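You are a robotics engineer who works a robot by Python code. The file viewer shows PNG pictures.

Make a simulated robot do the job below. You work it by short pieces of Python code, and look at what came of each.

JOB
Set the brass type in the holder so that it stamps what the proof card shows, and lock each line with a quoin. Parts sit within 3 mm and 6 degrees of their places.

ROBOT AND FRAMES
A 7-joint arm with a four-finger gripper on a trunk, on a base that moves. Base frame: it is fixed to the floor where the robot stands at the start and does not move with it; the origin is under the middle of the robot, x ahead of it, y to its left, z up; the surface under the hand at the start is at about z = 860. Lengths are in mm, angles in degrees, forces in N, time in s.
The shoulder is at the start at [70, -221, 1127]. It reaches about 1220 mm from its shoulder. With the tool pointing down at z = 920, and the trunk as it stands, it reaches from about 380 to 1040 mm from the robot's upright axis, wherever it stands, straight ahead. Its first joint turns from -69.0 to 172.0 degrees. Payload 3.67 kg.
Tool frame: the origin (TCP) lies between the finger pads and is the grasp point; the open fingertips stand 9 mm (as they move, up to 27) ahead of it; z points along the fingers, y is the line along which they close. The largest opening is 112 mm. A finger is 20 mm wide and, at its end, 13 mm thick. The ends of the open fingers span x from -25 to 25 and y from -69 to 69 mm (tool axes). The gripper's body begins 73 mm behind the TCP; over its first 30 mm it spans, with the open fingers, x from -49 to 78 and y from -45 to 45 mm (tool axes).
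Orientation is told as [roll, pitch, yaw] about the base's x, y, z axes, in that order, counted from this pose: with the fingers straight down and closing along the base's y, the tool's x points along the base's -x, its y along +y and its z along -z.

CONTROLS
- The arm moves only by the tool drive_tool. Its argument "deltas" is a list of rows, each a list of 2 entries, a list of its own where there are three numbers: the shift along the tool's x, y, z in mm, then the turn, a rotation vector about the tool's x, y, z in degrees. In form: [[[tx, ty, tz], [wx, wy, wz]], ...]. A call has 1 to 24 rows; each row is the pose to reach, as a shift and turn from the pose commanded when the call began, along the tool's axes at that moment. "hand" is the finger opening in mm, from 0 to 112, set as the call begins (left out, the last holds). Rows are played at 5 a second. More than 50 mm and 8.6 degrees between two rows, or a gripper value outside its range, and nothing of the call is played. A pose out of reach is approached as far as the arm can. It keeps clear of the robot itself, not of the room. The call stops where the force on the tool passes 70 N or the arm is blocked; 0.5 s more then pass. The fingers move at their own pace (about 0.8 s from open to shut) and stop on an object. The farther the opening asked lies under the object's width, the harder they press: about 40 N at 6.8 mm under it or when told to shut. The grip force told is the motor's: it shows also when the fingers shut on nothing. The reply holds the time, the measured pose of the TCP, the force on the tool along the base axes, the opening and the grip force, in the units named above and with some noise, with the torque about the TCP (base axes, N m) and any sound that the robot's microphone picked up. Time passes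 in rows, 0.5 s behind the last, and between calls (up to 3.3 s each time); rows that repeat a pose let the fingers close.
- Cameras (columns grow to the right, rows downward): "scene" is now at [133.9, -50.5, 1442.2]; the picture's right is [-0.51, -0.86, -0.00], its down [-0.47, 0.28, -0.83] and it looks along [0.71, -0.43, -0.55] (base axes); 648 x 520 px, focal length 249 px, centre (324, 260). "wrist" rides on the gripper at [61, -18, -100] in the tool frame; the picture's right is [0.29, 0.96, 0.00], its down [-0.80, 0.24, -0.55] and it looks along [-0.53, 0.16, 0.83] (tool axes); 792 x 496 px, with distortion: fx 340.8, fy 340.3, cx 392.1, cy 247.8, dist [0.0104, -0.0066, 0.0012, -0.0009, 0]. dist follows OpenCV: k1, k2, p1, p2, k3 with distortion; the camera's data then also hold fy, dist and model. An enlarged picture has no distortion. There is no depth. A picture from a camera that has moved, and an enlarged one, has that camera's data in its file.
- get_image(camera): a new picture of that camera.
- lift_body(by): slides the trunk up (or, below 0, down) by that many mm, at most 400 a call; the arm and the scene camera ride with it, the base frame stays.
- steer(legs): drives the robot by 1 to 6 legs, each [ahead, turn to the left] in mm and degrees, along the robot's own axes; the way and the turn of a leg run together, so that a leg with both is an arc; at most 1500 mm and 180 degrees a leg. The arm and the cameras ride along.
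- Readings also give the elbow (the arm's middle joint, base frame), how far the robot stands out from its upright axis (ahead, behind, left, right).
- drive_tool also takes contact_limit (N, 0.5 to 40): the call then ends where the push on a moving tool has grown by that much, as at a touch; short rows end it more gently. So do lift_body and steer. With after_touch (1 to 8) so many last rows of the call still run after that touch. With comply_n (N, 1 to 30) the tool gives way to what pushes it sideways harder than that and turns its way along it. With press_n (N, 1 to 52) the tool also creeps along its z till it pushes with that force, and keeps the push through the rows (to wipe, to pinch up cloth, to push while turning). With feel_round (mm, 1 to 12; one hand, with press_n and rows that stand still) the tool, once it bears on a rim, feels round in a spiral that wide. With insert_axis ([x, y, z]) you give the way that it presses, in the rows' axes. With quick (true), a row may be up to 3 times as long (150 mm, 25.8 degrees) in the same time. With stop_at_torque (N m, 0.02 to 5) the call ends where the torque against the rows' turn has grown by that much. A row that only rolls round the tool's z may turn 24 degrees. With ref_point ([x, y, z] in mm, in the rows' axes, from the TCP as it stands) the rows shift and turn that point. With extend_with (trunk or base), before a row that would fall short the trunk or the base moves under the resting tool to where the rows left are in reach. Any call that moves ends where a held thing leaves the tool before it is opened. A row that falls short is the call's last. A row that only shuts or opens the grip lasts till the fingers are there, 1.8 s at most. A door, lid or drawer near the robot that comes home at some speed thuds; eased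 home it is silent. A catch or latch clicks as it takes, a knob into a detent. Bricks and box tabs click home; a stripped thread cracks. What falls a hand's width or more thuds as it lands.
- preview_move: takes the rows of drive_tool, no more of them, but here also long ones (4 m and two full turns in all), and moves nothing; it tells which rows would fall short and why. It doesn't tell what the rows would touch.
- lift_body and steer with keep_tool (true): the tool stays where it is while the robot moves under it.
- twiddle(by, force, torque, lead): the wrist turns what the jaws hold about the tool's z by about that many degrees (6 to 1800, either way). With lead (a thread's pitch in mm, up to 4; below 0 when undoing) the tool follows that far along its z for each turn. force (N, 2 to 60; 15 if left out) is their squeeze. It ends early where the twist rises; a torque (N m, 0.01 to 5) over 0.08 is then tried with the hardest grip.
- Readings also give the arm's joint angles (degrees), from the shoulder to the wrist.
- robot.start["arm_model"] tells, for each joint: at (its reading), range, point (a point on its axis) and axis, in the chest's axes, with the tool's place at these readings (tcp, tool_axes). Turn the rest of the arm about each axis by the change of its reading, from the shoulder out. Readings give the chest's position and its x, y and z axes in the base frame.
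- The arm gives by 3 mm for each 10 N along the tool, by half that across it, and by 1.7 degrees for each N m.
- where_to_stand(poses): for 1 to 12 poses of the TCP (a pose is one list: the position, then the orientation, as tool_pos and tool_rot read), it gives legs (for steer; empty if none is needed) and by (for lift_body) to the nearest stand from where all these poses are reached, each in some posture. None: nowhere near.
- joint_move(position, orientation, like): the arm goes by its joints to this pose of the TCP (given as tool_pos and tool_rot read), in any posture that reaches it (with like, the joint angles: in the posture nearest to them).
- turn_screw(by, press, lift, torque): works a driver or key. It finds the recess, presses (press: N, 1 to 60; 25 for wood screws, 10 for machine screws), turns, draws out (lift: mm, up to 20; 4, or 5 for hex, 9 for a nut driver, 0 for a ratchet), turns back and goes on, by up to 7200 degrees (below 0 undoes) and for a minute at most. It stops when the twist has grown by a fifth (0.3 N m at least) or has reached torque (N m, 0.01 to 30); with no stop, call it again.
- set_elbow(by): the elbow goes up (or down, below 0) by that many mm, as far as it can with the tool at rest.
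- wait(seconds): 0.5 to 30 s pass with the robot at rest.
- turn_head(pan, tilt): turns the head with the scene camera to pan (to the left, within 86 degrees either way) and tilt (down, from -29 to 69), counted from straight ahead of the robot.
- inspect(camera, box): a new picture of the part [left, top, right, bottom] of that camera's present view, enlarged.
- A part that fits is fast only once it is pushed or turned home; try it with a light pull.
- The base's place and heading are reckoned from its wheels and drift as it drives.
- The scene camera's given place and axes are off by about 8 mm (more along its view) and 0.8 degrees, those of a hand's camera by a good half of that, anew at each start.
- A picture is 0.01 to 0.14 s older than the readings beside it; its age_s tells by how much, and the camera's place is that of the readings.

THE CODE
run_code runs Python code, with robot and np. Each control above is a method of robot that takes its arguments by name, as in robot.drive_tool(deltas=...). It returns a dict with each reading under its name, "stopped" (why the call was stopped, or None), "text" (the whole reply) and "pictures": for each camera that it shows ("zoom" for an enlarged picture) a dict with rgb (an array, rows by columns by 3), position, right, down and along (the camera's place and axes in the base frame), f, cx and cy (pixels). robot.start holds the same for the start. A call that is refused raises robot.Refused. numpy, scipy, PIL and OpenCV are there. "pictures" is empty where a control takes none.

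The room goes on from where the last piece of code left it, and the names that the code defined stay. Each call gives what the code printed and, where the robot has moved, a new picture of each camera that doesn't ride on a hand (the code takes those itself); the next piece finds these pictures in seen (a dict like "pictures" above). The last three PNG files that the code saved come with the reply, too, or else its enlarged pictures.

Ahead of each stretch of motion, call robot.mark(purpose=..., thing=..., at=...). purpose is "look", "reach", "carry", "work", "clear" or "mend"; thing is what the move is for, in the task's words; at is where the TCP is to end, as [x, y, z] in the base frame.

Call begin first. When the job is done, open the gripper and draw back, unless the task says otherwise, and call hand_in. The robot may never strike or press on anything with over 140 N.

Request:
begin()

```text
The code runs in /workdir/runs/start0.
t: 0.0
tool_pos: [625.6, -109.1, 1130.7]
tool_rot: [0.1, -0.1, 0.0]
wrist_force: [0.0, 0.3, -0.1]
wrist_torque: [-0.01, -0.03, 0.01]
grip_width: 112.1
grip_force: 0.0
joint angles: [164.0, 3.7, 16.0, 113.5, -9.9, -52.4, 20.5]
elbow: [247.7, -245.0, 1614.1]
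trunk travel left (down, up): [-575.0, 265.0]
robot x, y, heading: [0.1, 1.5, -0.2]
stands out: [692.0, 280.0, 300.0, 317.0]
chest position: [-0.8, 0.2, 1127.1]
chest axes: [[1.0, 0.0, -0.0001], [0.0, 1.0, 0.0003], [0.0001, -0.0003, 1.0]]
head pan, tilt: [-30.9, 33.6]
at 0 s; pictures: scene
```

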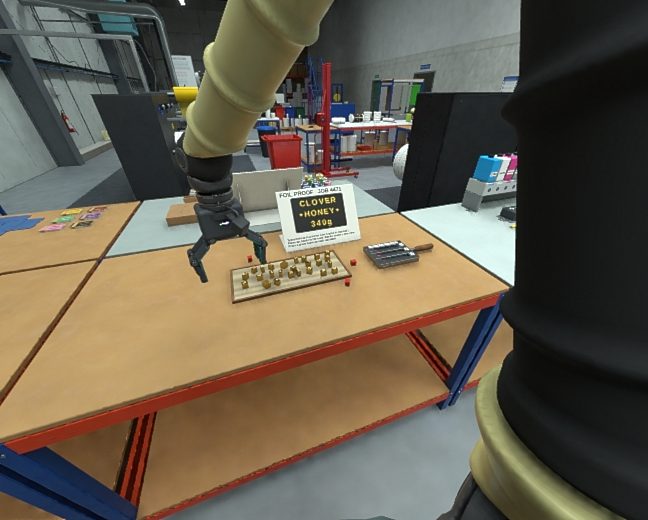

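```python
from PIL import Image
import cv2, json
print({k:v for k,v in robot.start.items() if k not in ('pictures','text')})
def save(p,name):
    Image.fromarray(np.asarray(p['rgb']).astype(np.uint8)).save(name)
r=robot.inspect(camera='scene',box=[265,175,375,260]); z1=r['pictures']['zoom']; save(z1,'card.png')
print({k:v for k,v in z1.items() if k!='rgb'}, z1['rgb'].shape)
r=robot.inspect(camera='scene',box=[340,215,450,300]); z2=r['pictures']['zoom']; save(z2,'holder.png')
r=robot.get_image(camera='wrist'); w0=r['pictures']['wrist']; save(w0,'w0.png')
print({k:v for k,v in w0.items() if k!='rgb'})
print(r['text'])
```

```text
{'stopped': None, 't': 0.0, 'tool_pos': [625.6, -109.1, 1130.7], 'tool_rot': [0.1, -0.1, 0.0], 'wrist_force': [0.0, 0.3, -0.1], 'wrist_torque': [-0.01, -0.03, 0.01], 'grip_width': 112.1, 'grip_force': 0.0, 'joint angles': [164.0, 3.7, 16.0, 113.5, -9.9, -52.4, 20.5], 'elbow': [247.7, -245.0, 1614.1], 'trunk travel left (down, up)': [-575.0, 265.0], 'robot x, y, heading': [0.1, 1.5, -0.2], 'stands out': [692.0, 280.0, 300.0, 317.0], 'chest position': [-0.8, 0.2, 1127.1], 'chest axes': [[1.0, 0.0, -0.0001], [0.0, 1.0, 0.0003], [0.0001, -0.0003, 1.0]], 'head pan, tilt': [-30.9, 33.6], 'arm_model': {'at': [164.0, 3.72, 16.0, 113.51, -9.87, -52.41, 20.52], 'range': [[-66.0, 170.0], [-23.0, 147.0], [-147.0, 147.0], [2.0, 144.0], [-164.0, 164.0], [-115.0, 115.0], [-172.0, 172.0]], 'point': [[69.8, -135.9, 0.1], [69.8, -221.2, 0.1], [112.7, -231.3, 149.8], [246.8, -244.7, 489.9], [383.5, -200.2, 424.8], [625.8, -109.4, 225.7], [625.8, -109.4, 170.7]], 'axis': [[0.0, -1.0, 0.0003], [0.9613, -0.0001, -0.2755], [0.275, -0.0646, 0.9593], [-0.2479, 0.9593, 0.1356], [0.7421, 0.278, -0.6099], [0.3509, -0.9364, 0.0002], [0.0002, -0.0001, -1.0]], 'slides': [False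, False, False, False, False, False, False], 'tcp': [625.8, -109.5, 4.2], 'tool_axes': [[-1.0, -0.0005, -0.0002], [-0.0005, 1.0, -0.0001], [0.0002, -0.0001, -1.0]]}}
{'position': array([ 133.9,  -50.5, 1442.2]), 'right': array([-5.141e-01, -8.577e-01, -1.000e-04]), 'down': array([-0.4743,  0.2844, -0.8332]), 'along': array([ 0.7147, -0.4283, -0.553 ]), 'f': 1464.5, 'cx': 347.6, 'cy': 510.4, 'age_s': 0.033} (520, 648, 3)
{'position': array([ 565.6, -128.3, 1230.9]), 'right': array([-2.882e-01,  9.576e-01,  6.000e-04]), 'down': array([0.7976, 0.2398, 0.5534]), 'along': array([ 0.5298,  0.1599, -0.8329]), 'f': 340.8, 'cx': 392.1, 'cy': 247.8, 'fy': 340.3, 'dist': array([ 0.0104, -0.0066,  0.0012, -0.0009,  0.    ]), 'model': 'radial', 'age_s': 0.048}
taken
at 0 s; pictures: card.png, holder.png, w0.png
```

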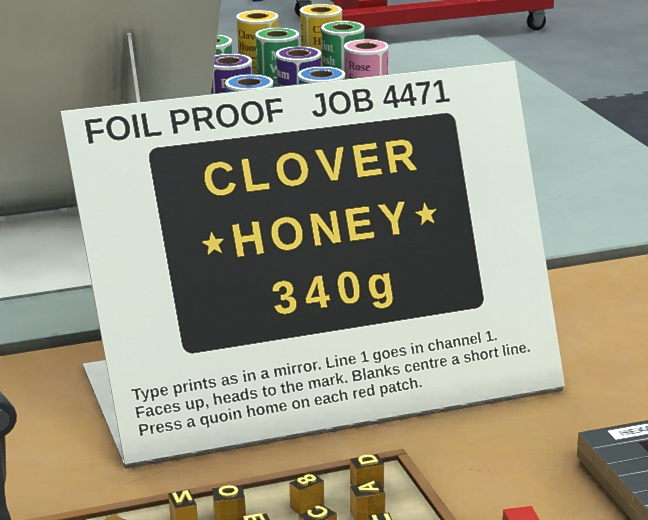

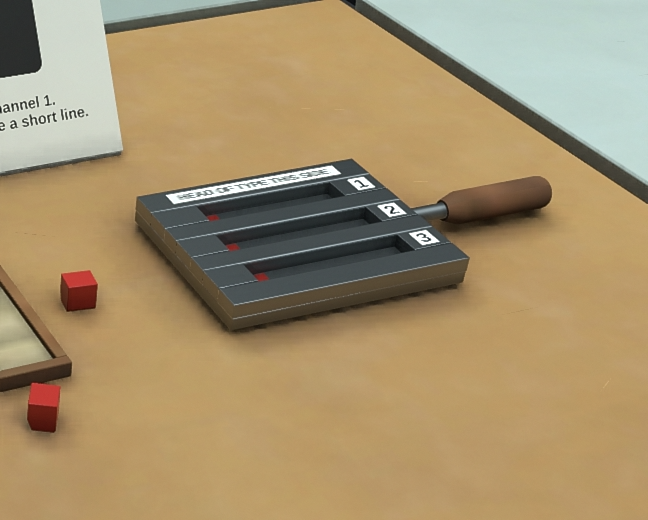

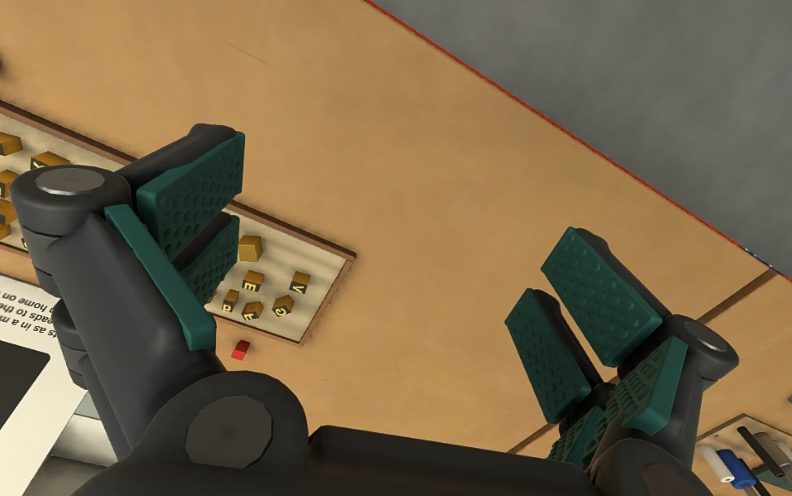

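```python
r=robot.inspect(camera='scene',box=[225,240,300,310]); t1=r['pictures']['zoom']; save(t1,'t1.png')
r=robot.inspect(camera='scene',box=[285,235,360,305]); t2=r['pictures']['zoom']; save(t2,'t2.png')
r=robot.inspect(camera='scene',box=[358,225,423,277]); h1=r['pictures']['zoom']; save(h1,'h1.png')
print(t1['rgb'].shape,t1['f'],h1['f'])
```

```text
(520, 648, 3) 1846.8 2478.4
at 0 s; pictures: t1.png, t2.png, h1.png
```

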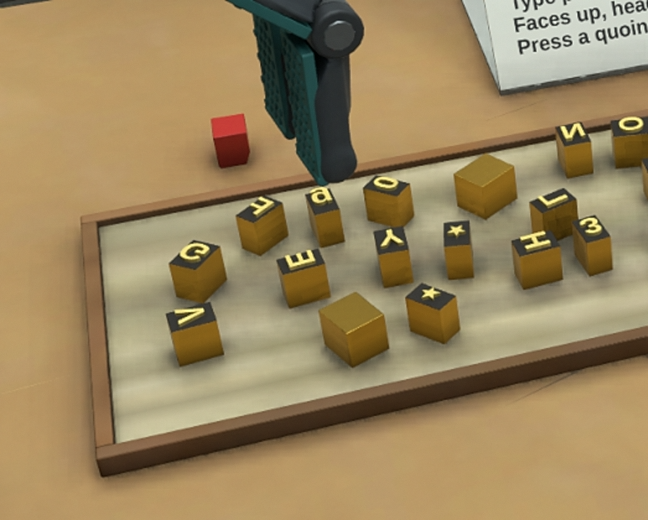

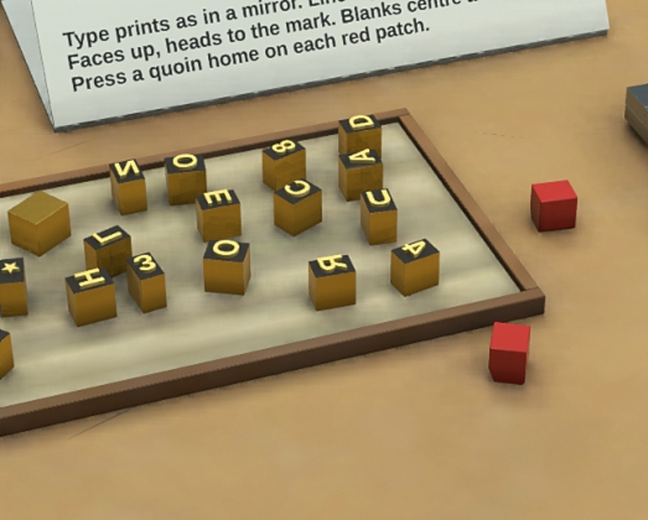

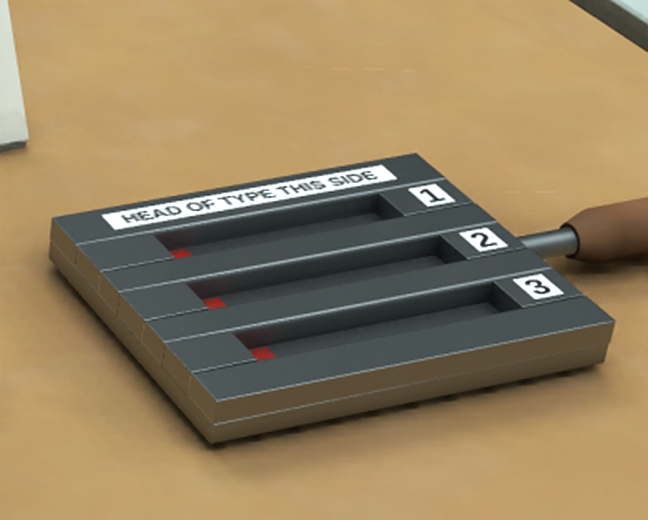

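```python
def ray(p,u,v):
    x=(u-p['cx'])/p['f']; y=(v-p['cy'])/p.get('fy',p['f'])
    if p.get('dist') is not None and np.any(p.get('dist')):
        K=np.array([[p['f'],0,p['cx']],[0,p.get('fy',p['f']),p['cy']],[0,0,1]])
        x,y=cv2.undistortPoints(np.array([[[u,v]]],float),K,np.array(p['dist'],float))[0,0]
    d=np.array(p['right'])*x+np.array(p['down'])*y+np.array(p['along'])
    return np.array(p['position'],float),d
def hit(p,u,v,z):
    o,d=ray(p,u,v); return o+d*(z-o[2])/d[2]
def proj(p,P):
    P=np.asarray(P,float); Q=P-np.array(p['position'])
    X=Q@np.array(p['right']);Y=Q@np.array(p['down']);Z=Q@np.array(p['along'])
    x=X/Z;y=Y/Z
    if p.get('dist') is not None and np.any(p.get('dist')):
        k1,k2,p1,p2,k3=p['dist']; r2=x*x+y*y; s=1+k1*r2+k2*r2*r2+k3*r2**3
        x,y=x*s+2*p1*x*y+p2*(r2+2*x*x), y*s+p1*(r2+2*y*y)+2*p2*x*y
    return np.stack([p['f']*x+p['cx'],p.get('fy',p['f'])*y+p['cy']],-1)
def ortho(p,x0,x1,y0,y1,z,s):
    # up = +x, right = -y
    xs=x1-(np.arange(int((x1-x0)*s)))/s; ys=y1-(np.arange(int((y1-y0)*s)))/s
    X,Y=np.meshgrid(xs,ys,indexing='ij'); P=np.stack([X,Y,np.full_like(X,z)],-1)
    uv=proj(p,P).astype(np.float32)
    return cv2.remap(np.asarray(p['rgb']).astype(np.uint8),uv[...,0],uv[...,1],cv2.INTER_CUBIC)
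print('tray',[hit(t1,*q,860).round(1) for q in [(100,476)]],hit(t1,81,217,870).round(1),hit(t2,544,312,860).round(1),hit(t2,406,110,870).round(1))
print('holder',[hit(h1,*q,860).round(1) for q in [(212,445),(605,362),(50,262)]])
for z in (875,880,885):
  print(z,[hit(h1,*q,z).round(1) for q in [(218,401),(615,322),(52,217),(416,153)]])
print('quoins',hit(t1,232,165,860),hit(t2,554,230,860),hit(t2,508,383,860))
print('card',hit(z1,125,467,860),hit(z1,563,391,860))
for z in (880,885):
    print(hit(t1,192,316,z),hit(t1,200,364,862))
```

```text
tray [array([ 815.4, -101.7,  860. ])] [1008.1 -141.4  870. ] [ 729.6 -533.3  860. ] [ 921.8 -572.   870. ]
holder [array([ 713.2, -655.6,  860. ]), array([ 673.6, -837.9,  860. ]), array([ 857.6, -687.7,  860. ])]
875 [array([ 720.1, -662.4,  875. ]), array([ 678.6, -845. ,  875. ]), array([ 869.1, -696.3,  875. ]), array([ 827.9, -880.1,  875. ])]
880 [array([ 714.9, -657. ,  880. ]), array([ 673.8, -838. ,  880. ]), array([ 862.6, -690.6,  880. ]), array([ 821.8, -872.8,  880. ])]
885 [array([ 709.7, -651.6,  885. ]), array([ 668.9, -831. ,  885. ]), array([ 856.1, -684.9,  885. ]), array([ 815.6, -865.5,  885. ])]
quoins [1030.81898657 -228.00759987  860.        ] [ 786.60295084 -582.04174229  860.        ] [ 692.40943585 -484.15604303  860.        ]
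card [1023.13302432 -388.12090269  860.        ] [ 947.34428578 -743.78365578  860.        ]
[ 881.40014497 -165.91230073  880.        ] [ 866.64834947 -162.35918995  862.        ]
[ 874.75215364 -164.88586618  885.        ] [ 866.64834947 -162.35918995  862.        ]
at 0 s; pictures: none, as the robot has not moved
```

```python
def zoom(cam,box):
    return robot.inspect(camera=cam,box=[int(b) for b in box])['pictures']['zoom']
ta=zoom('scene',[222,228,330,314]); tb=zoom('scene',[270,228,378,314]); hh=zoom('scene',[340,215,448,301])
A=ortho(ta,680,1060,-620,-80,882,3); B=ortho(tb,680,1060,-620,-80,882,3)
M=np.where((B.sum(2)>0)[...,None],B,A)
Image.fromarray(M).save('o1.png')
Image.fromarray(ortho(hh,650,890,-900,-630,880,4)).save('o2.png')
s0=robot.start['pictures']['scene']
print('edge',hit(s0,0,443,860),hit(s0,250,366,860),hit(s0,505,290,860))
for pose in ([770,-765,900,0,0,77],[850,-820,900,0,0,77],[1030,-228,900,0,0,0],[880,-165,900,0,0,90]):
    print(robot.where_to_stand(poses=[pose])['text'])
```

```text
edge [650.88927847 398.24982931 860.        ] [560.49713839 -83.6577757  860.        ] [ 386.11869731 -957.66726379  860.        ]
legs: [[0.0, -45.0], [106.1, 0.0], [0.0, 45.0]]
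by: 0.0
legs: [[0.0, -45.0], [212.1, 0.0], [0.0, 45.0]]
by: 0.0
legs: [[150.0, 0.0]]
by: 0.0
legs: []
by: 0.0
at 0 s; pictures: scene, o1.png, o2.png
```

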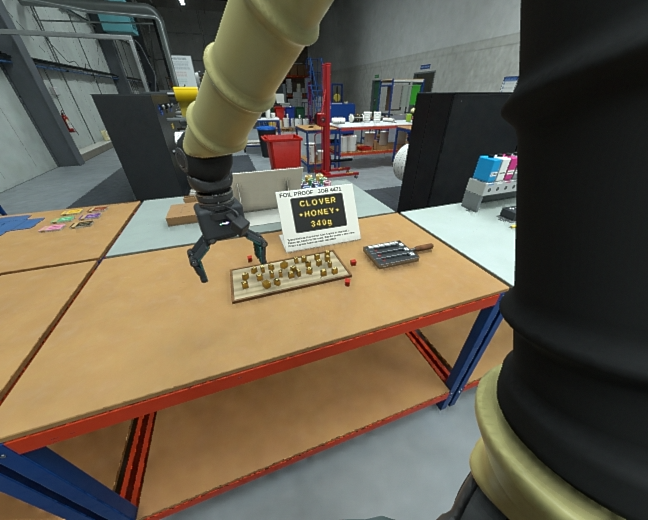

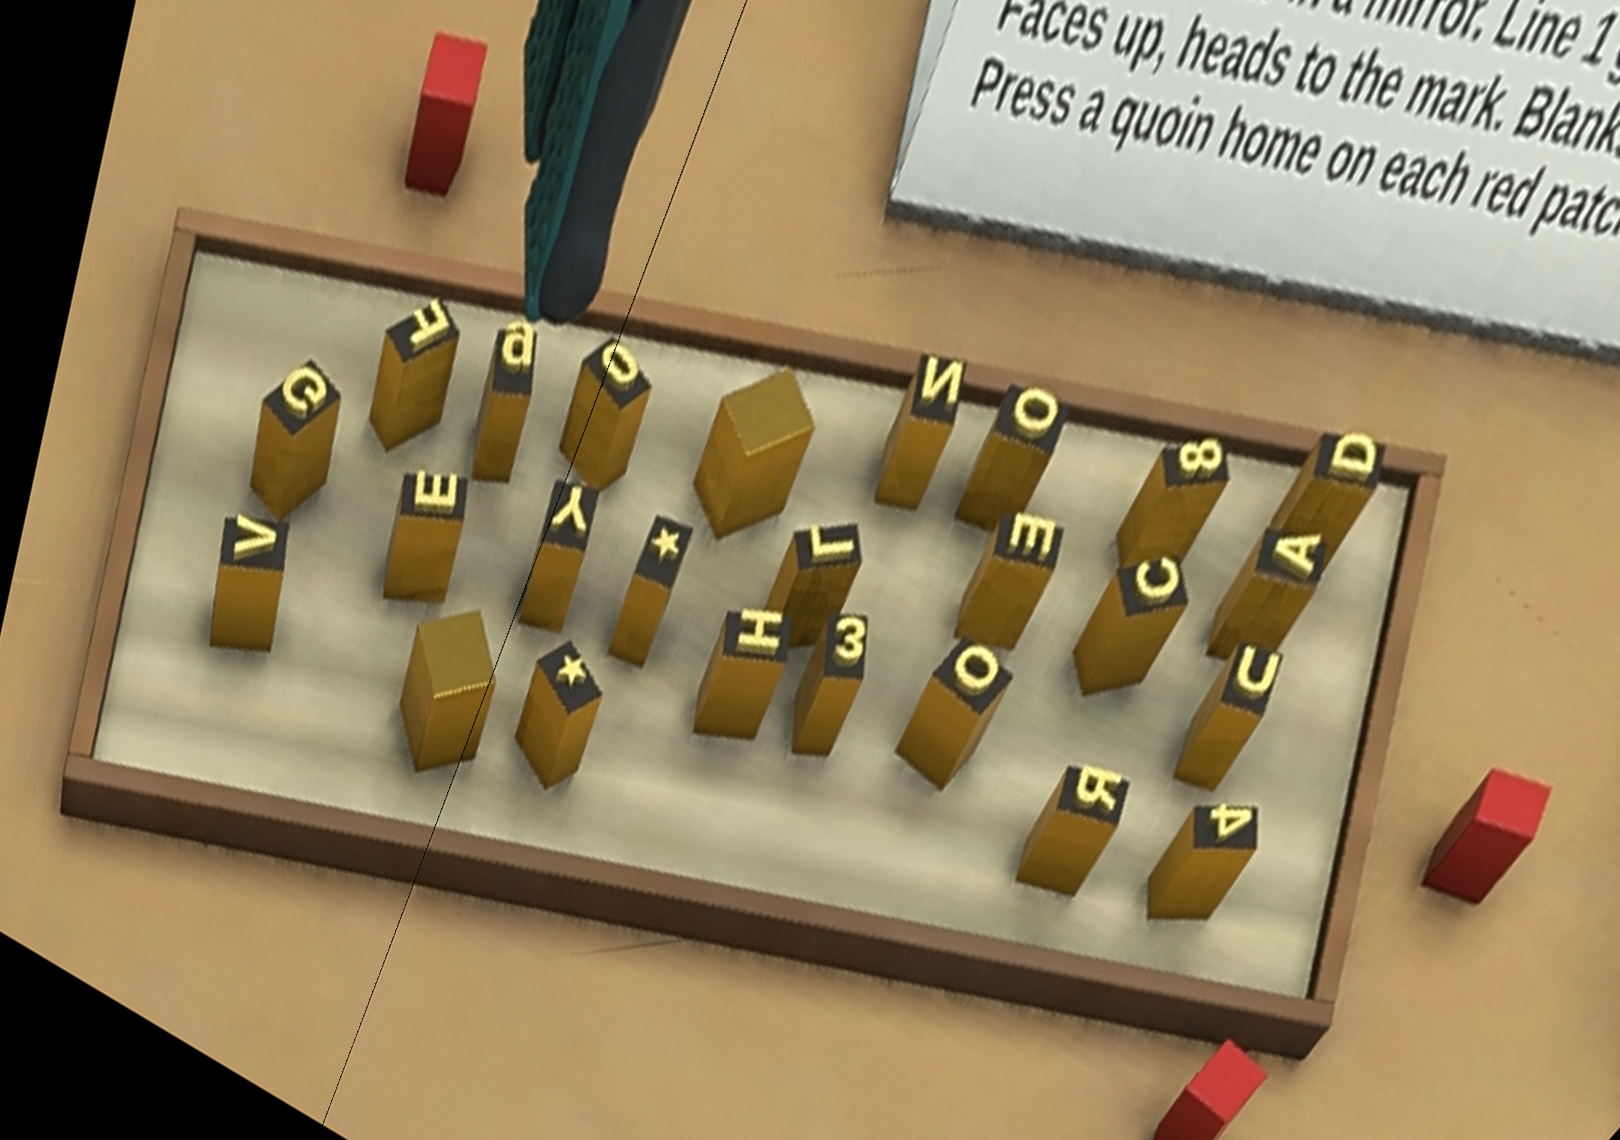

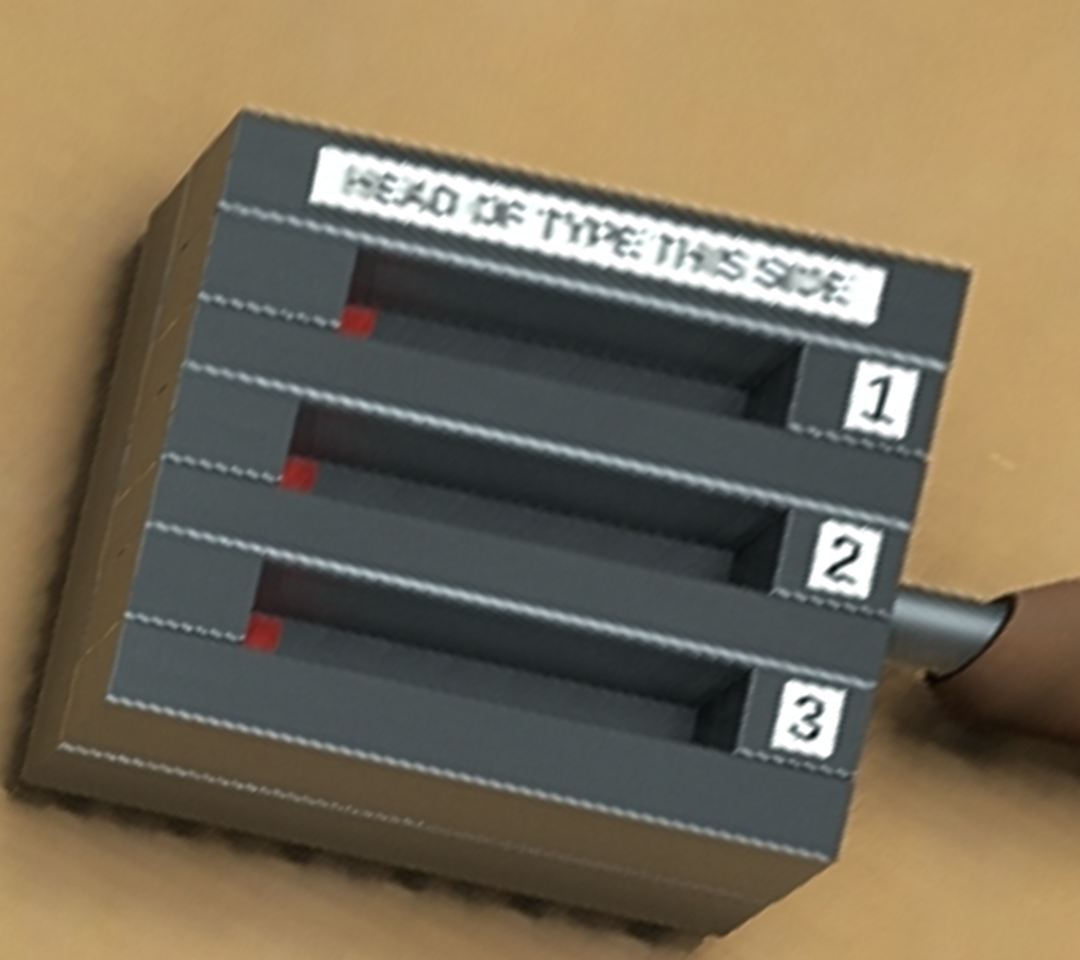

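```python
poses=[[750,-690,900,0,0,77],[830,-820,900,0,0,77],[720,-800,900,0,0,77],[830,-820,1000,0,0,77],[1035,-228,900,0,0,0],[1035,-228,900,0,0,80],[880,-165,900,0,0,90],[960,-250,900,0,0,-90],[960,-250,900,0,0,180],[790,-490,900,0,0,0],[692,-484,900,0,0,0]]
print(robot.where_to_stand(poses=poses)['text'])
b=zoom('scene',[300,420,500,520]); save(b,'b.png')
for q in [(335,519),(370,516),(392,519)]:
    print([hit(s0,*q,z).round() for z in (200,300,400)])
```

```text
legs: [[0.0, -18.4], [237.2, 0.0], [0.0, 18.4]]
by: 0.0
[array([ 307., -199.,  200.]), array([ 293., -187.,  300.]), array([ 279., -175.,  400.])]
[array([ 249., -309.,  200.]), array([ 240., -289.,  300.]), array([ 231., -268.,  400.])]
[array([ 204., -371.,  200.]), array([ 198., -345.,  300.]), array([ 193., -319.,  400.])]
at 0 s; pictures: scene, b.png
```

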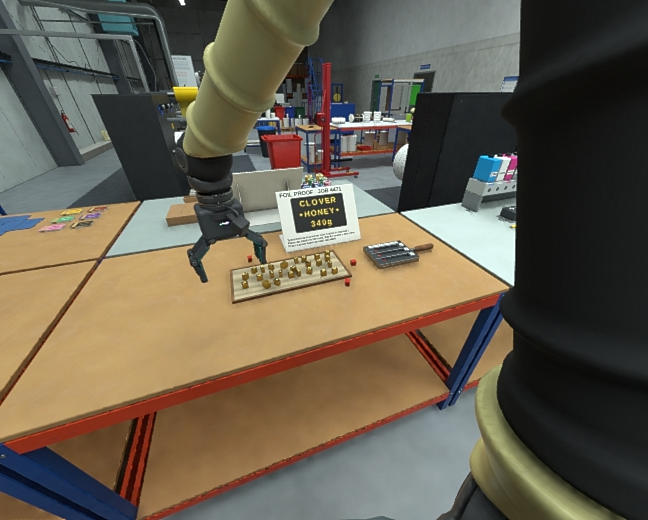

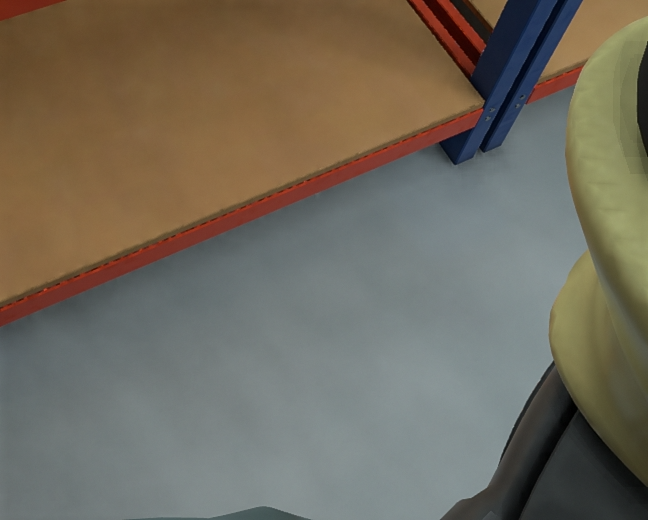

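```python
from scipy.spatial.transform import Rotation as Rot
R0=np.diag([-1.,1.,-1.])
def Rof(rpy): return Rot.from_euler('xyz',rpy,degrees=True).as_matrix()@R0
for sgn in (-1,1):
    rows=[[[0,0,0],[0,0,sgn*a]] for a in range(140,260,10)]
    r=robot.preview_move(deltas=[[[0,0,0],[0,0,sgn*70]]]+rows); print(sgn,r['text'])
print(r.keys())
am=robot.start['arm_model']
def fk(q):
    R=np.eye(3);t=np.zeros(3);pts=[]
    for i in range(7):
        a=np.array(am['axis'][i]);p=np.array(am['point'][i])
        pts.append(R@p+t)
        Ri=Rot.from_rotvec(a/np.linalg.norm(a)*np.radians(q[i]-am['at'][i])).as_matrix()
        t=R@(p-Ri@p)+t; R=R@Ri
    return R@np.array(am['tcp'])+t, R@np.array(am['tool_axes']).T, pts
print(fk(am['at'])[:2])
```

```text
-1 every row is in reach
1 would fall short: row 7, 8, 9, 10, 11, 12, 13 (row 7: the arm would meet the robot's body; short by 0.0 mm and 12.0 degrees; another posture of the arm reaches the last pose; with extend_with the robot looks for a place from which the rows are in reach)
dict_keys(['stopped', 'text', 'would fall short', 'pictures'])
(array([ 625.8, -109.5,    4.2]), array([[-1.e+00, -5.e-04,  2.e-04],
       [-5.e-04,  1.e+00, -1.e-04],
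       [-2.e-04, -1.e-04, -1.e+00]]))
at 0 s; pictures: scene
```

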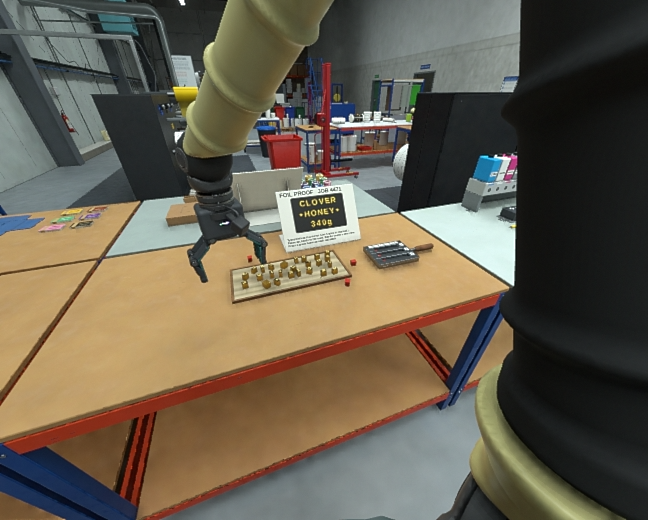

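```python
robot.mark(purpose='reach',thing='brass type',at=[763,-306,1130])
r=robot.steer(legs=[[45,-55],[120,0],[50,50]])
print(r['text'])
rr=robot.get_image(camera='wrist'); w1=rr['pictures']['wrist']; save(w1,'w1.png'); print(rr.keys())
```

```text
t: 6.1
tool_pos: [764.9, -311.1, 1131.1]
tool_rot: [0.0, 0.0, -5.5]
wrist_force: [0.1, 0.3, -0.5]
wrist_torque: [0.0, 0.02, 0.02]
grip_width: 112.1
grip_force: 0.0
joint angles: [164.0, 3.7, 16.0, 113.5, -9.8, -52.4, 20.5]
elbow: [375.6, -411.3, 1617.3]
trunk travel left (down, up): [-575.0, 265.0]
robot x, y, heading: [151.6, -141.3, -5.7]
stands out: [692.0, 280.0, 300.0, 317.0]
chest position: [153.7, -141.7, 1126.4]
chest axes: [[0.9952, -0.0977, -0.0005], [0.0977, 0.9952, 0.0001], [0.0004, -0.0002, 1.0]]
head pan, tilt: [-30.9, 33.6]
dict_keys(['stopped', 'text', 'taken', 'pictures'])
at 6 s; pictures: scene, w1.png
```

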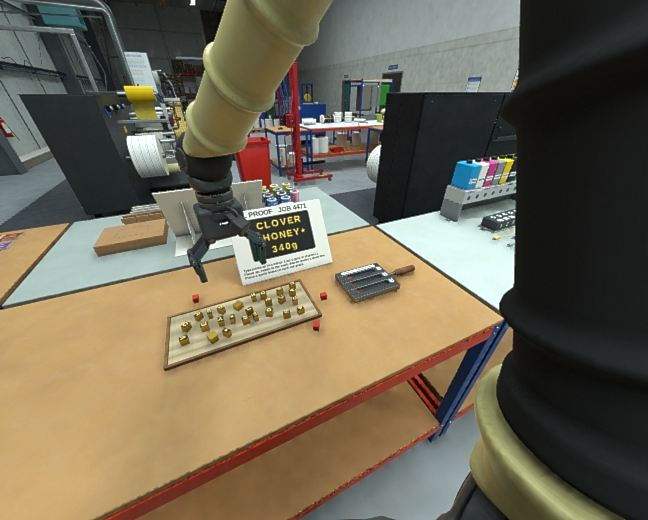

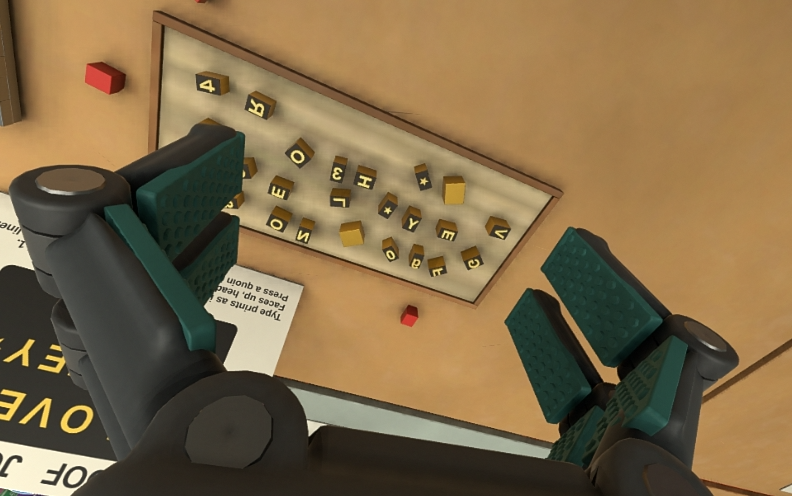

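```python
import time
last=r
def tiles(cam,x0,y0,x1,y1,k):
    W,H=(792,496) if cam=='wrist' else (648,520)
    w,h=W/k,H/k
    nx=max(1,int(np.ceil((x1-x0-w)/(0.85*w)))+1); ny=max(1,int(np.ceil((y1-y0-h)/(0.85*h)))+1)
    out=[]
    for a in (np.linspace(x0,x1-w,nx) if nx>1 else [(x0+x1-w)/2]):
        for b in (np.linspace(y0,y1-h,ny) if ny>1 else [(y0+y1-h)/2]):
            a=min(max(a,0),W-w); b=min(max(b,0),H-h)
            out.append(zoom(cam,[a,b,a+w,b+h]))
    return out
def mosaic(ps,x0,x1,y0,y1,z,s):
    xs=x1-(np.arange(int((x1-x0)*s)))/s; ys=y1-(np.arange(int((y1-y0)*s)))/s
    X,Y=np.meshgrid(xs,ys,indexing='ij'); P=np.stack([X,Y,np.full_like(X,z)],-1)
    return sample(ps,P)
def sample(ps,P):
    out=np.zeros(P.shape[:2]+(3,),np.uint8); best=np.zeros(P.shape[:2])
    for p in ps:
        uv=proj(p,P).astype(np.float32); H,W=p['rgb'].shape[:2]
        m=np.minimum(np.minimum(uv[...,0],W-1-uv[...,0]),np.minimum(uv[...,1],H-1-uv[...,1]))
        m=np.where(m>1.5,m+p['f'],0)*(((P-p['position'])@p['along'])>0)
        sel=m>best
        if sel.any():
            im=cv2.remap(np.asarray(p['rgb']).astype(np.uint8),uv[...,0],uv[...,1],cv2.INTER_CUBIC)
            out[sel]=im[sel]; best[sel]=m[sel]
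    return out
t=time.time()
W1=tiles('wrist',60,0,570,335,4)
S1=tiles('scene',155,255,420,375,6)
print(len(W1),len(S1),time.time()-t)
print({k:v for k,v in W1[0].items() if k!='rgb'})
Image.fromarray(mosaic(W1,680,1050,-610,-90,884,3)).save('o1.png')
Image.fromarray(mosaic(S1,680,1050,-610,-90,884,3)).save('o2.png')
Image.fromarray(mosaic(S1,650,890,-900,-630,880,4)).save('o3.png')
```

```text
12 6 24.967755794525146
{'position': array([ 702.8, -323.9, 1230.6]), 'right': array([-0.1926,  0.9813,  0.0027]), 'down': array([0.8168, 0.1588, 0.5547]), 'along': array([ 0.5438,  0.1091, -0.8321]), 'f': 1360.5, 'cx': 1323.5, 'cy': 992.0, 'age_s': 0.025}
at 6 s; pictures: o1.png, o2.png, o3.png
```

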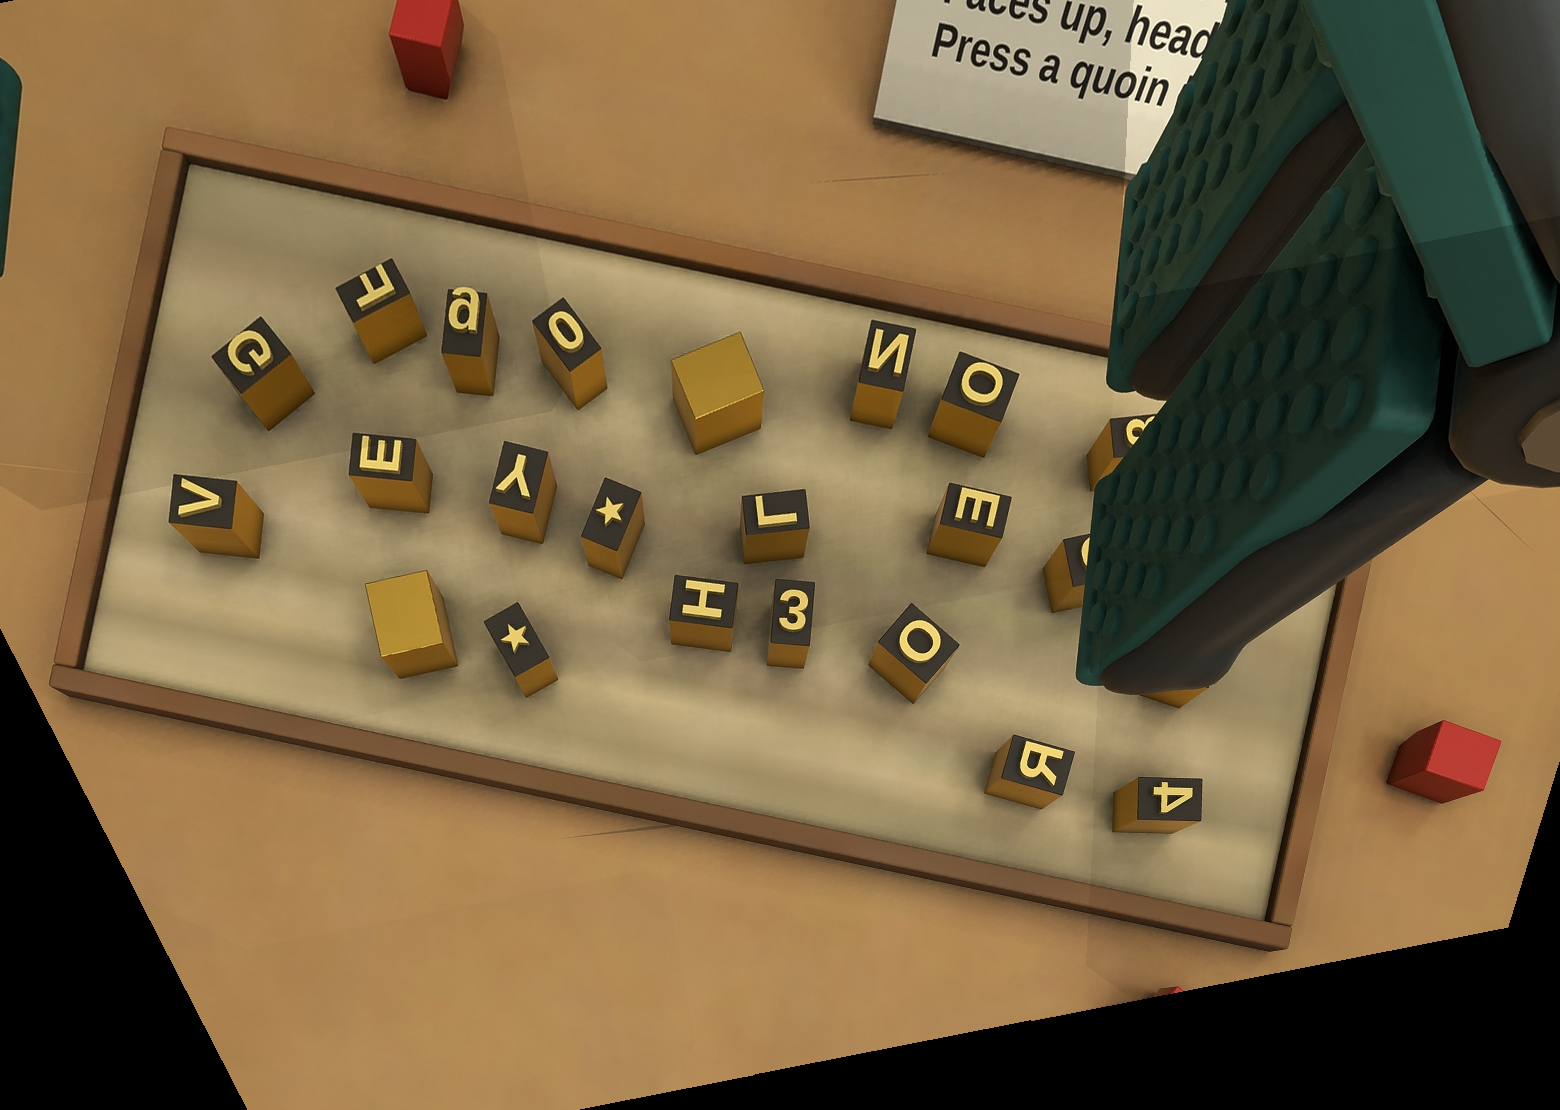

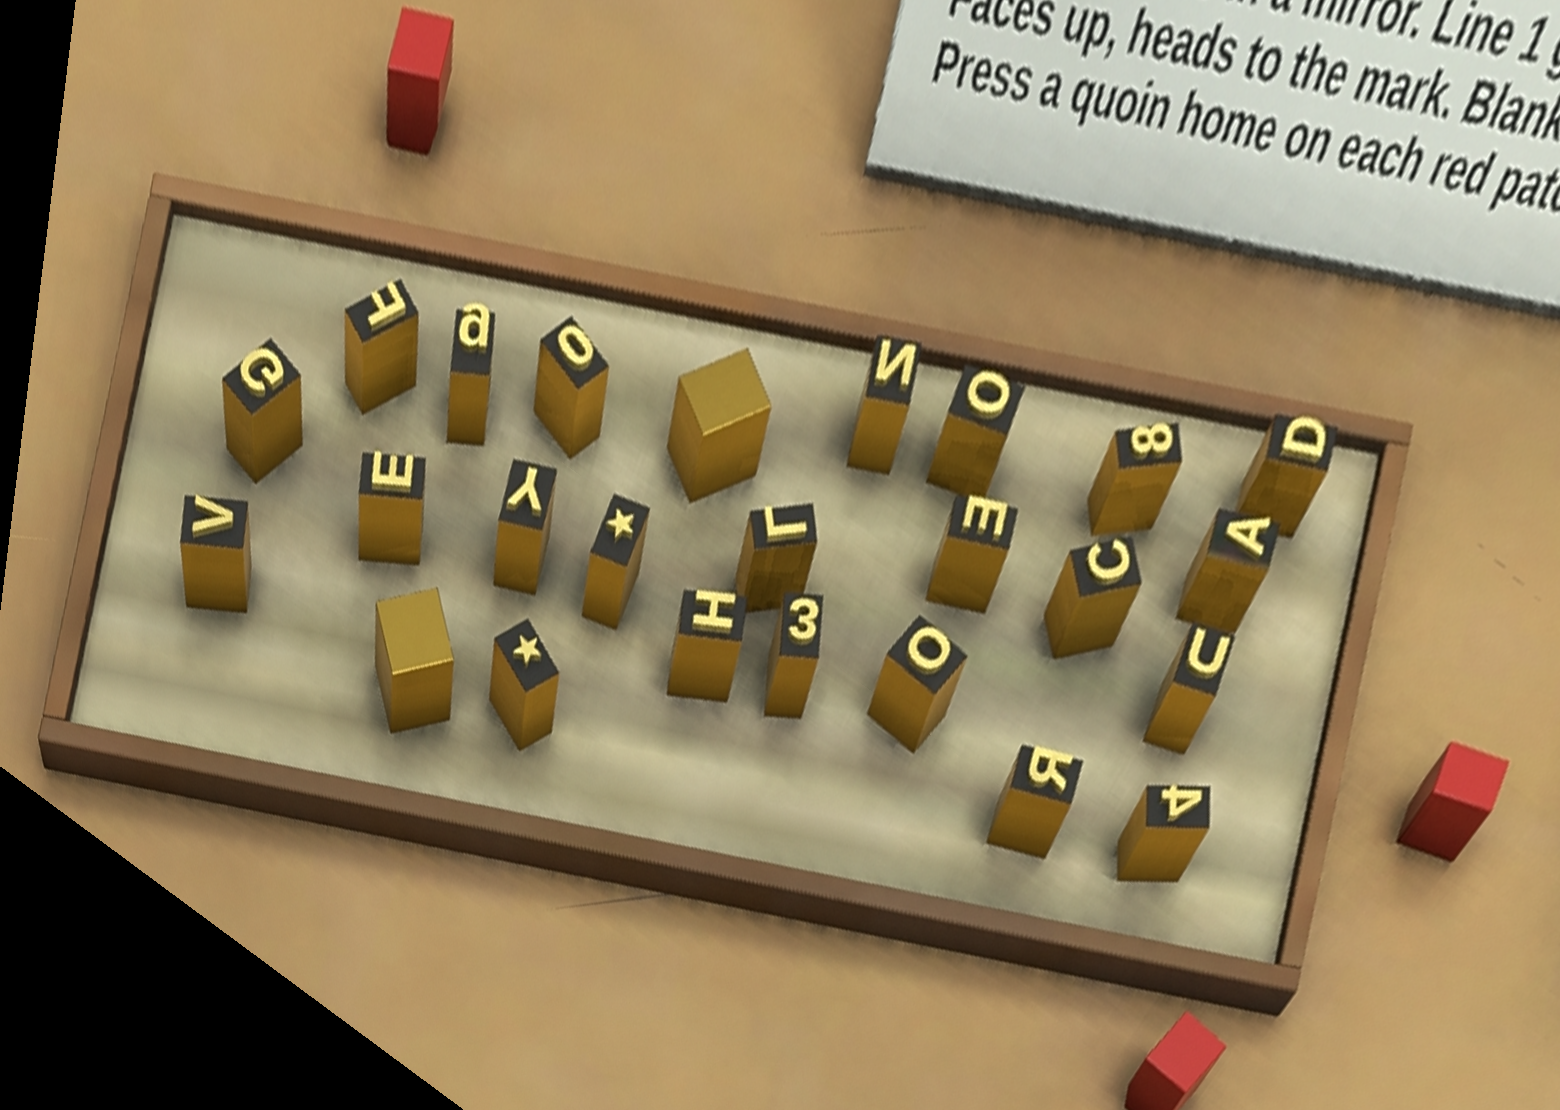

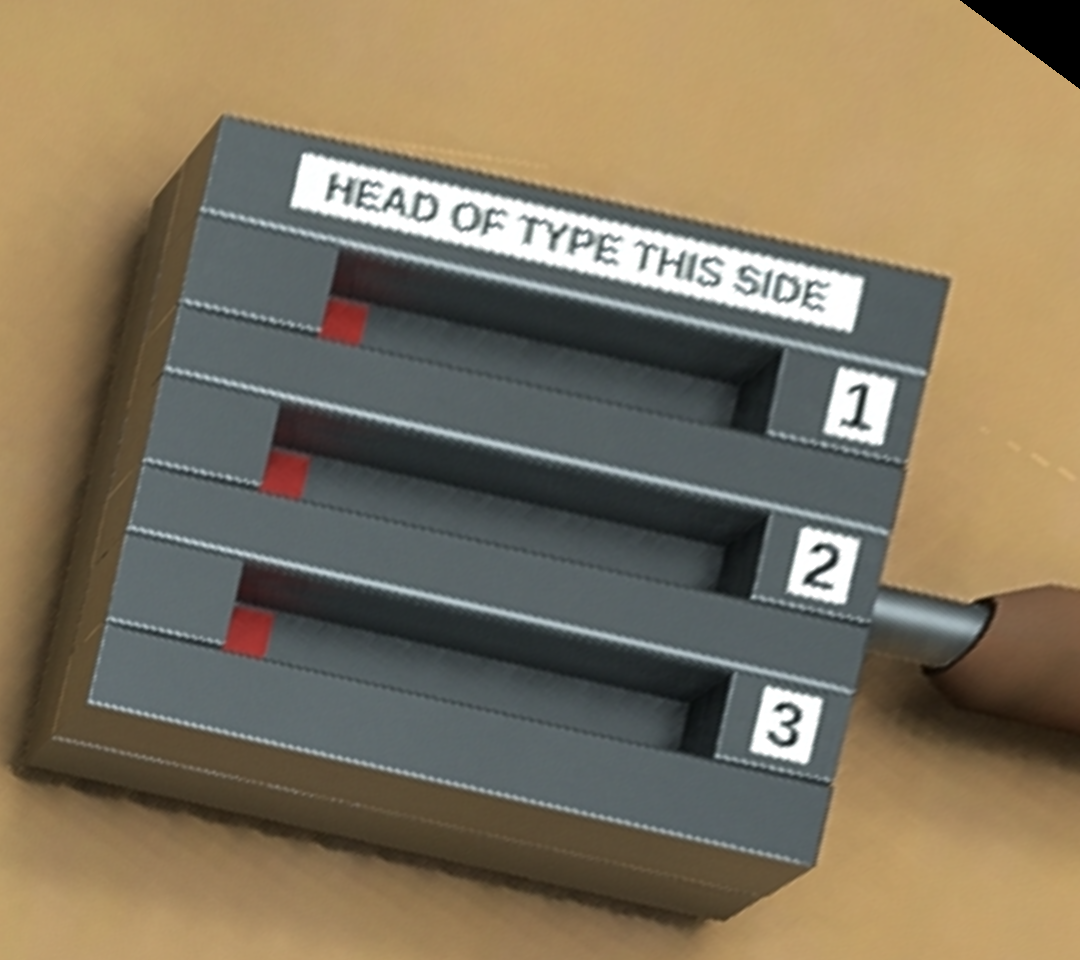

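```python
cor={'G':[(261,317),(289,356),(241,392),(212,352)],'F':[(392,259),(411,294),(355,324),(336,288)],'g':[(445,288),(487,291),(484,352),(442,349)],
'0':[(564,298),(598,342),(565,362),(532,317)],'b1':[(742,332),(764,392),(698,418),(671,352)],'N':[(872,320),(916,326),(905,390),(861,383)],
'O1':[(960,351),(1019,369),(1001,414),(944,396)],'E1':[(353,433),(414,435),(411,476),(349,473)],'Y':[(504,442),(547,449),(533,507),(490,499)],
's1':[(609,477),(641,487),(617,544),(584,533)],'L':[(742,494),(806,489),(809,527),(745,532)],'E2':[(948,482),(1011,491),(1002,532),(940,522)],
'V':[(174,474),(236,481),(230,520),(169,514)],'b2':[(365,582),(427,570),(443,643),(380,657)],'s2':[(485,618),(518,602),(549,657),(516,673)],
'H':[(674,575),(738,582),(733,624),(669,617)],'3':[(775,579),(815,582),(811,642),(771,639)],'O2':[(912,603),(959,637),(928,675),(880,641)],
'R':[(1012,735),(1075,744),(1063,786),(1000,776)],'4':[(1139,777),(1202,779),(1202,820),(1138,818)]}
for k,v in {'8':[(1120,428),(1181,424),(1181,460),(1119,464)],'D':[(1277,415),(1337,419),(1329,458),(1268,455)],'A':[(1219,510),(1279,519),(1266,560),(1204,550)],'C':[(1072,550),(1131,535),(1141,579),(1081,594)],'U':[(1195,622),(1235,630),(1217,690),(1176,682)]}.items():
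    cor[k]=[(a-9,b-10) for a,b in v]
head0={'G':120,'F':-60,'g':177,'0':35,'b1':110,'N':-8,'O1':73,'E1':-92,'Y':168,'s1':160,'L':95,'E2':80,'V':84,'b2':100,'s2':-150,'H':85,'3':176,'O2':55,'R':80,'4':88,'8':92,'D':85,'A':-100,'C':105,'U':-15}
PC={}
for k,v in cor.items():
    P=np.array([[1050-b/3,-90-a/3] for a,b in v]); c=P.mean(0)
    e1=(P[1]-P[0]+P[2]-P[3])/2; e2=(P[3]-P[0]+P[2]-P[1])/2
    h=np.array([np.cos(np.radians(head0[k])),np.sin(np.radians(head0[k]))])
    if abs(e1@h)/np.linalg.norm(e1)<abs(e2@h)/np.linalg.norm(e2): e1,e2=e2,e1
    e1=e1*np.sign(e1@h)
    PC[k]=dict(c=c,a=np.degrees(np.arctan2(e1[1],e1[0])),b=np.linalg.norm(e1),w=np.linalg.norm(e2))
    print(k,c.round(1),round(PC[k]['a'],1),round(PC[k]['b'],1),round(PC[k]['w'],1))
def uv(a): a=np.radians(a); return np.array([np.cos(a),np.sin(a)]),np.array([-np.sin(a),np.cos(a)])
def rect(c,a,h0,h1,l0,l1):
    h,l=uv(a); return np.array([c+h*p+l*q for p,q in ((h0,l0),(h1,l0),(h1,l1),(h0,l1))])
def sep(A,B):
    best=-1e9
    for P,Q in ((A,B),(B,A)):
        for i in range(4):
            e=P[(i+1)%4]-P[i]; n=np.array([e[1],-e[0]]); n/=np.linalg.norm(n)
            if n@(P[i]-P.mean(0))<0: n=-n
            best=max(best,((Q-P[i])@n).min())
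    return best
def clear(k,side,op=27,gone=(),prot=2.5):
    p=PC[k]; e=-p['w']/2+prot; out={}
    for s in (1,-1):
        for nm,(l0,l1) in (('n',(e,e+20)),('f',(e+30,e+50))):
            F=rect(p['c'],p['a'],s*op/2,s*(op/2+13),side*l0,side*l1)
            for j,q in PC.items():
                if j==k or j in gone: continue
                d=sep(F,rect(q['c'],q['a'],-10,10,-q['w']/2,q['w']/2))
                if d<3: out[j+':'+nm]=round(min(d,out.get(j+':'+nm,9)),1)
    return out
for k in ['C','L','O1','O2','V','E1','E2','R','s1','s2','H','N','Y','b1','b2','3','4','0','g']:
    print(k,'left',clear(k,1),'| right',clear(k,-1))
```

```text
G [ 931.9 -173.6] 126.2 20.0 16.2
F [ 952.9 -214.5] -62.2 21.1 13.4
g [ 943.3 -244.8] 177.2 20.4 14.0
0 [ 940.1 -278.2] 37.0 18.6 12.6
b1 [ 925.5 -329.6] 108.6 24.1 22.5
N [ 931.8 -386.2] -9.8 21.5 14.8
O1 [ 922.5 -417. ] 72.8 20.2 16.0
E1 [ 898.6 -217.2] -92.3 20.5 13.6
Y [ 891.9 -262.8] 166.3 19.7 14.5
s1 [ 879.9 -294.2] 156.6 20.5 11.4
L [ 879.8 -348.5] 94.5 21.4 12.7
E2 [ 881.1 -415.1] 81.4 21.1 13.8
V [ 884.2 -157.4] 84.0 20.6 13.3
b2 [ 845.7 -224.6] 101.7 21.3 25.2
s2 [ 837.5 -262.3] -150.6 21.0 12.2
H [ 850.2 -324.5] 83.8 21.5 14.1
3 [ 846.5 -354.3] 176.2 20.0 13.4
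O2 [ 837.  -396.6] 54.4 19.5 16.5
R [ 796.6 -435.8] 81.4 21.2 14.4
4 [ 783.8 -480.1] 88.2 21.2 13.7
8 [ 905.3 -470.4] 93.7 20.5 12.0
D [ 907.7 -521.2] 86.7 20.2 13.5
A [ 875.1 -501. ] -98.9 20.6 14.3
C [ 865.2 -455.7] 104.1 20.5 15.0
U [ 834.7 -488.9] -17.1 20.9 13.8
C left {'U:f': np.float64(-12.2)} | right {'E2:n': np.float64(2.4), 'E2:f': np.float64(-2.8), '8:f': np.float64(-13.4)}
L left {'H:f': np.float64(-10.3), '3:f': np.float64(2.4)} | right {'b1:f': np.float64(-11.5)}
O1 left {'N:n': np.float64(-3.0), 'E2:f': np.float64(-7.6)} | right {'N:n': np.float64(-2.4)}
O2 left {} | right {'E2:f': np.float64(-6.4)}
V left {} | right {'G:f': np.float64(-4.1)}
E1 left {'g:f': np.float64(-7.9), 'F:f': np.float64(1.6)} | right {'b2:f': np.float64(-4.4)}
E2 left {'O2:f': np.float64(-8.0)} | right {'N:f': np.float64(2.3), 'O1:f': np.float64(-1.9)}
R left {} | right {}
s1 left {'H:f': np.float64(-11.5), 'L:f': np.float64(-8.8)} | right {'Y:f': np.float64(0.9)}
s2 left {'H:f': np.float64(1.8), 's1:f': np.float64(-9.2)} | right {'b2:n': np.float64(1.6), 'b2:f': np.float64(-14.2)}
H left {'3:n': np.float64(-3.3)} | right {'s1:f': np.float64(-1.6), '3:n': np.float64(-3.5), 'L:f': np.float64(-14.0)}
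N left {'b1:f': np.float64(-4.6)} | right {'O1:f': np.float64(0.4)}
Y left {'s1:f': np.float64(-1.5)} | right {'E1:f': np.float64(2.4)}
b1 left {} | right {}
b2 left {'s2:n': np.float64(-0.1)} | right {'s2:n': np.float64(-0.1)}
3 left {'O2:f': np.float64(-4.0), 'L:n': np.float64(0.5)} | right {'L:n': np.float64(-1.2)}
4 left {} | right {'U:f': np.float64(0.6)}
0 left {'g:n': np.float64(-2.9), 'g:f': np.float64(-10.4), 'Y:f': np.float64(-9.3)} | right {'b1:f': np.float64(2.2)}
g left {'0:f': np.float64(0.2)} | right {'F:f': np.float64(-4.7)}
at 6 s; pictures: none, as the robot has not moved
```

```python
def state(r): return np.array(r['tool_pos'],float),Rof(r['tool_rot'])
Tp,TR=state(last)
FL=tiles('wrist',90,110,270,360,3); FR=tiles('wrist',490,215,700,440,3)
def planeview(ps,T,R,y,s=8,x0=-40,x1=40,z0=-50,z1=35):
    X,Z=np.meshgrid(x0+np.arange(int((x1-x0)*s))/s,z0+np.arange(int((z1-z0)*s))/s)
    P=np.stack([X,np.full_like(X,y),Z],-1)@R.T+T
    im=sample(ps,P).copy()
    for x in range(x0,x1,10): cv2.line(im,(int((x-x0)*s),0),(int((x-x0)*s),12),(255,255,0),1); cv2.putText(im,str(x),(int((x-x0)*s),24),0,.4,(255,255,0))
    for z in range(z0,z1,10): cv2.line(im,(0,int((z-z0)*s)),(12,int((z-z0)*s)),(255,255,0),1); cv2.putText(im,str(z),(14,int((z-z0)*s)),0,.4,(255,255,0))
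    return im
br=lambda im,g=0.6:(255*(im/255.)**g).astype(np.uint8)
Image.fromarray(br(np.hstack([planeview(FL,Tp,TR,-56),planeview(FR,Tp,TR,56)]))).save('f.png')
g=zoom('scene',[175,195,283,290]); Image.fromarray(br(g['rgb'])).save('g.png')
```

```text
at 6 s; pictures: f.png, g.png
```

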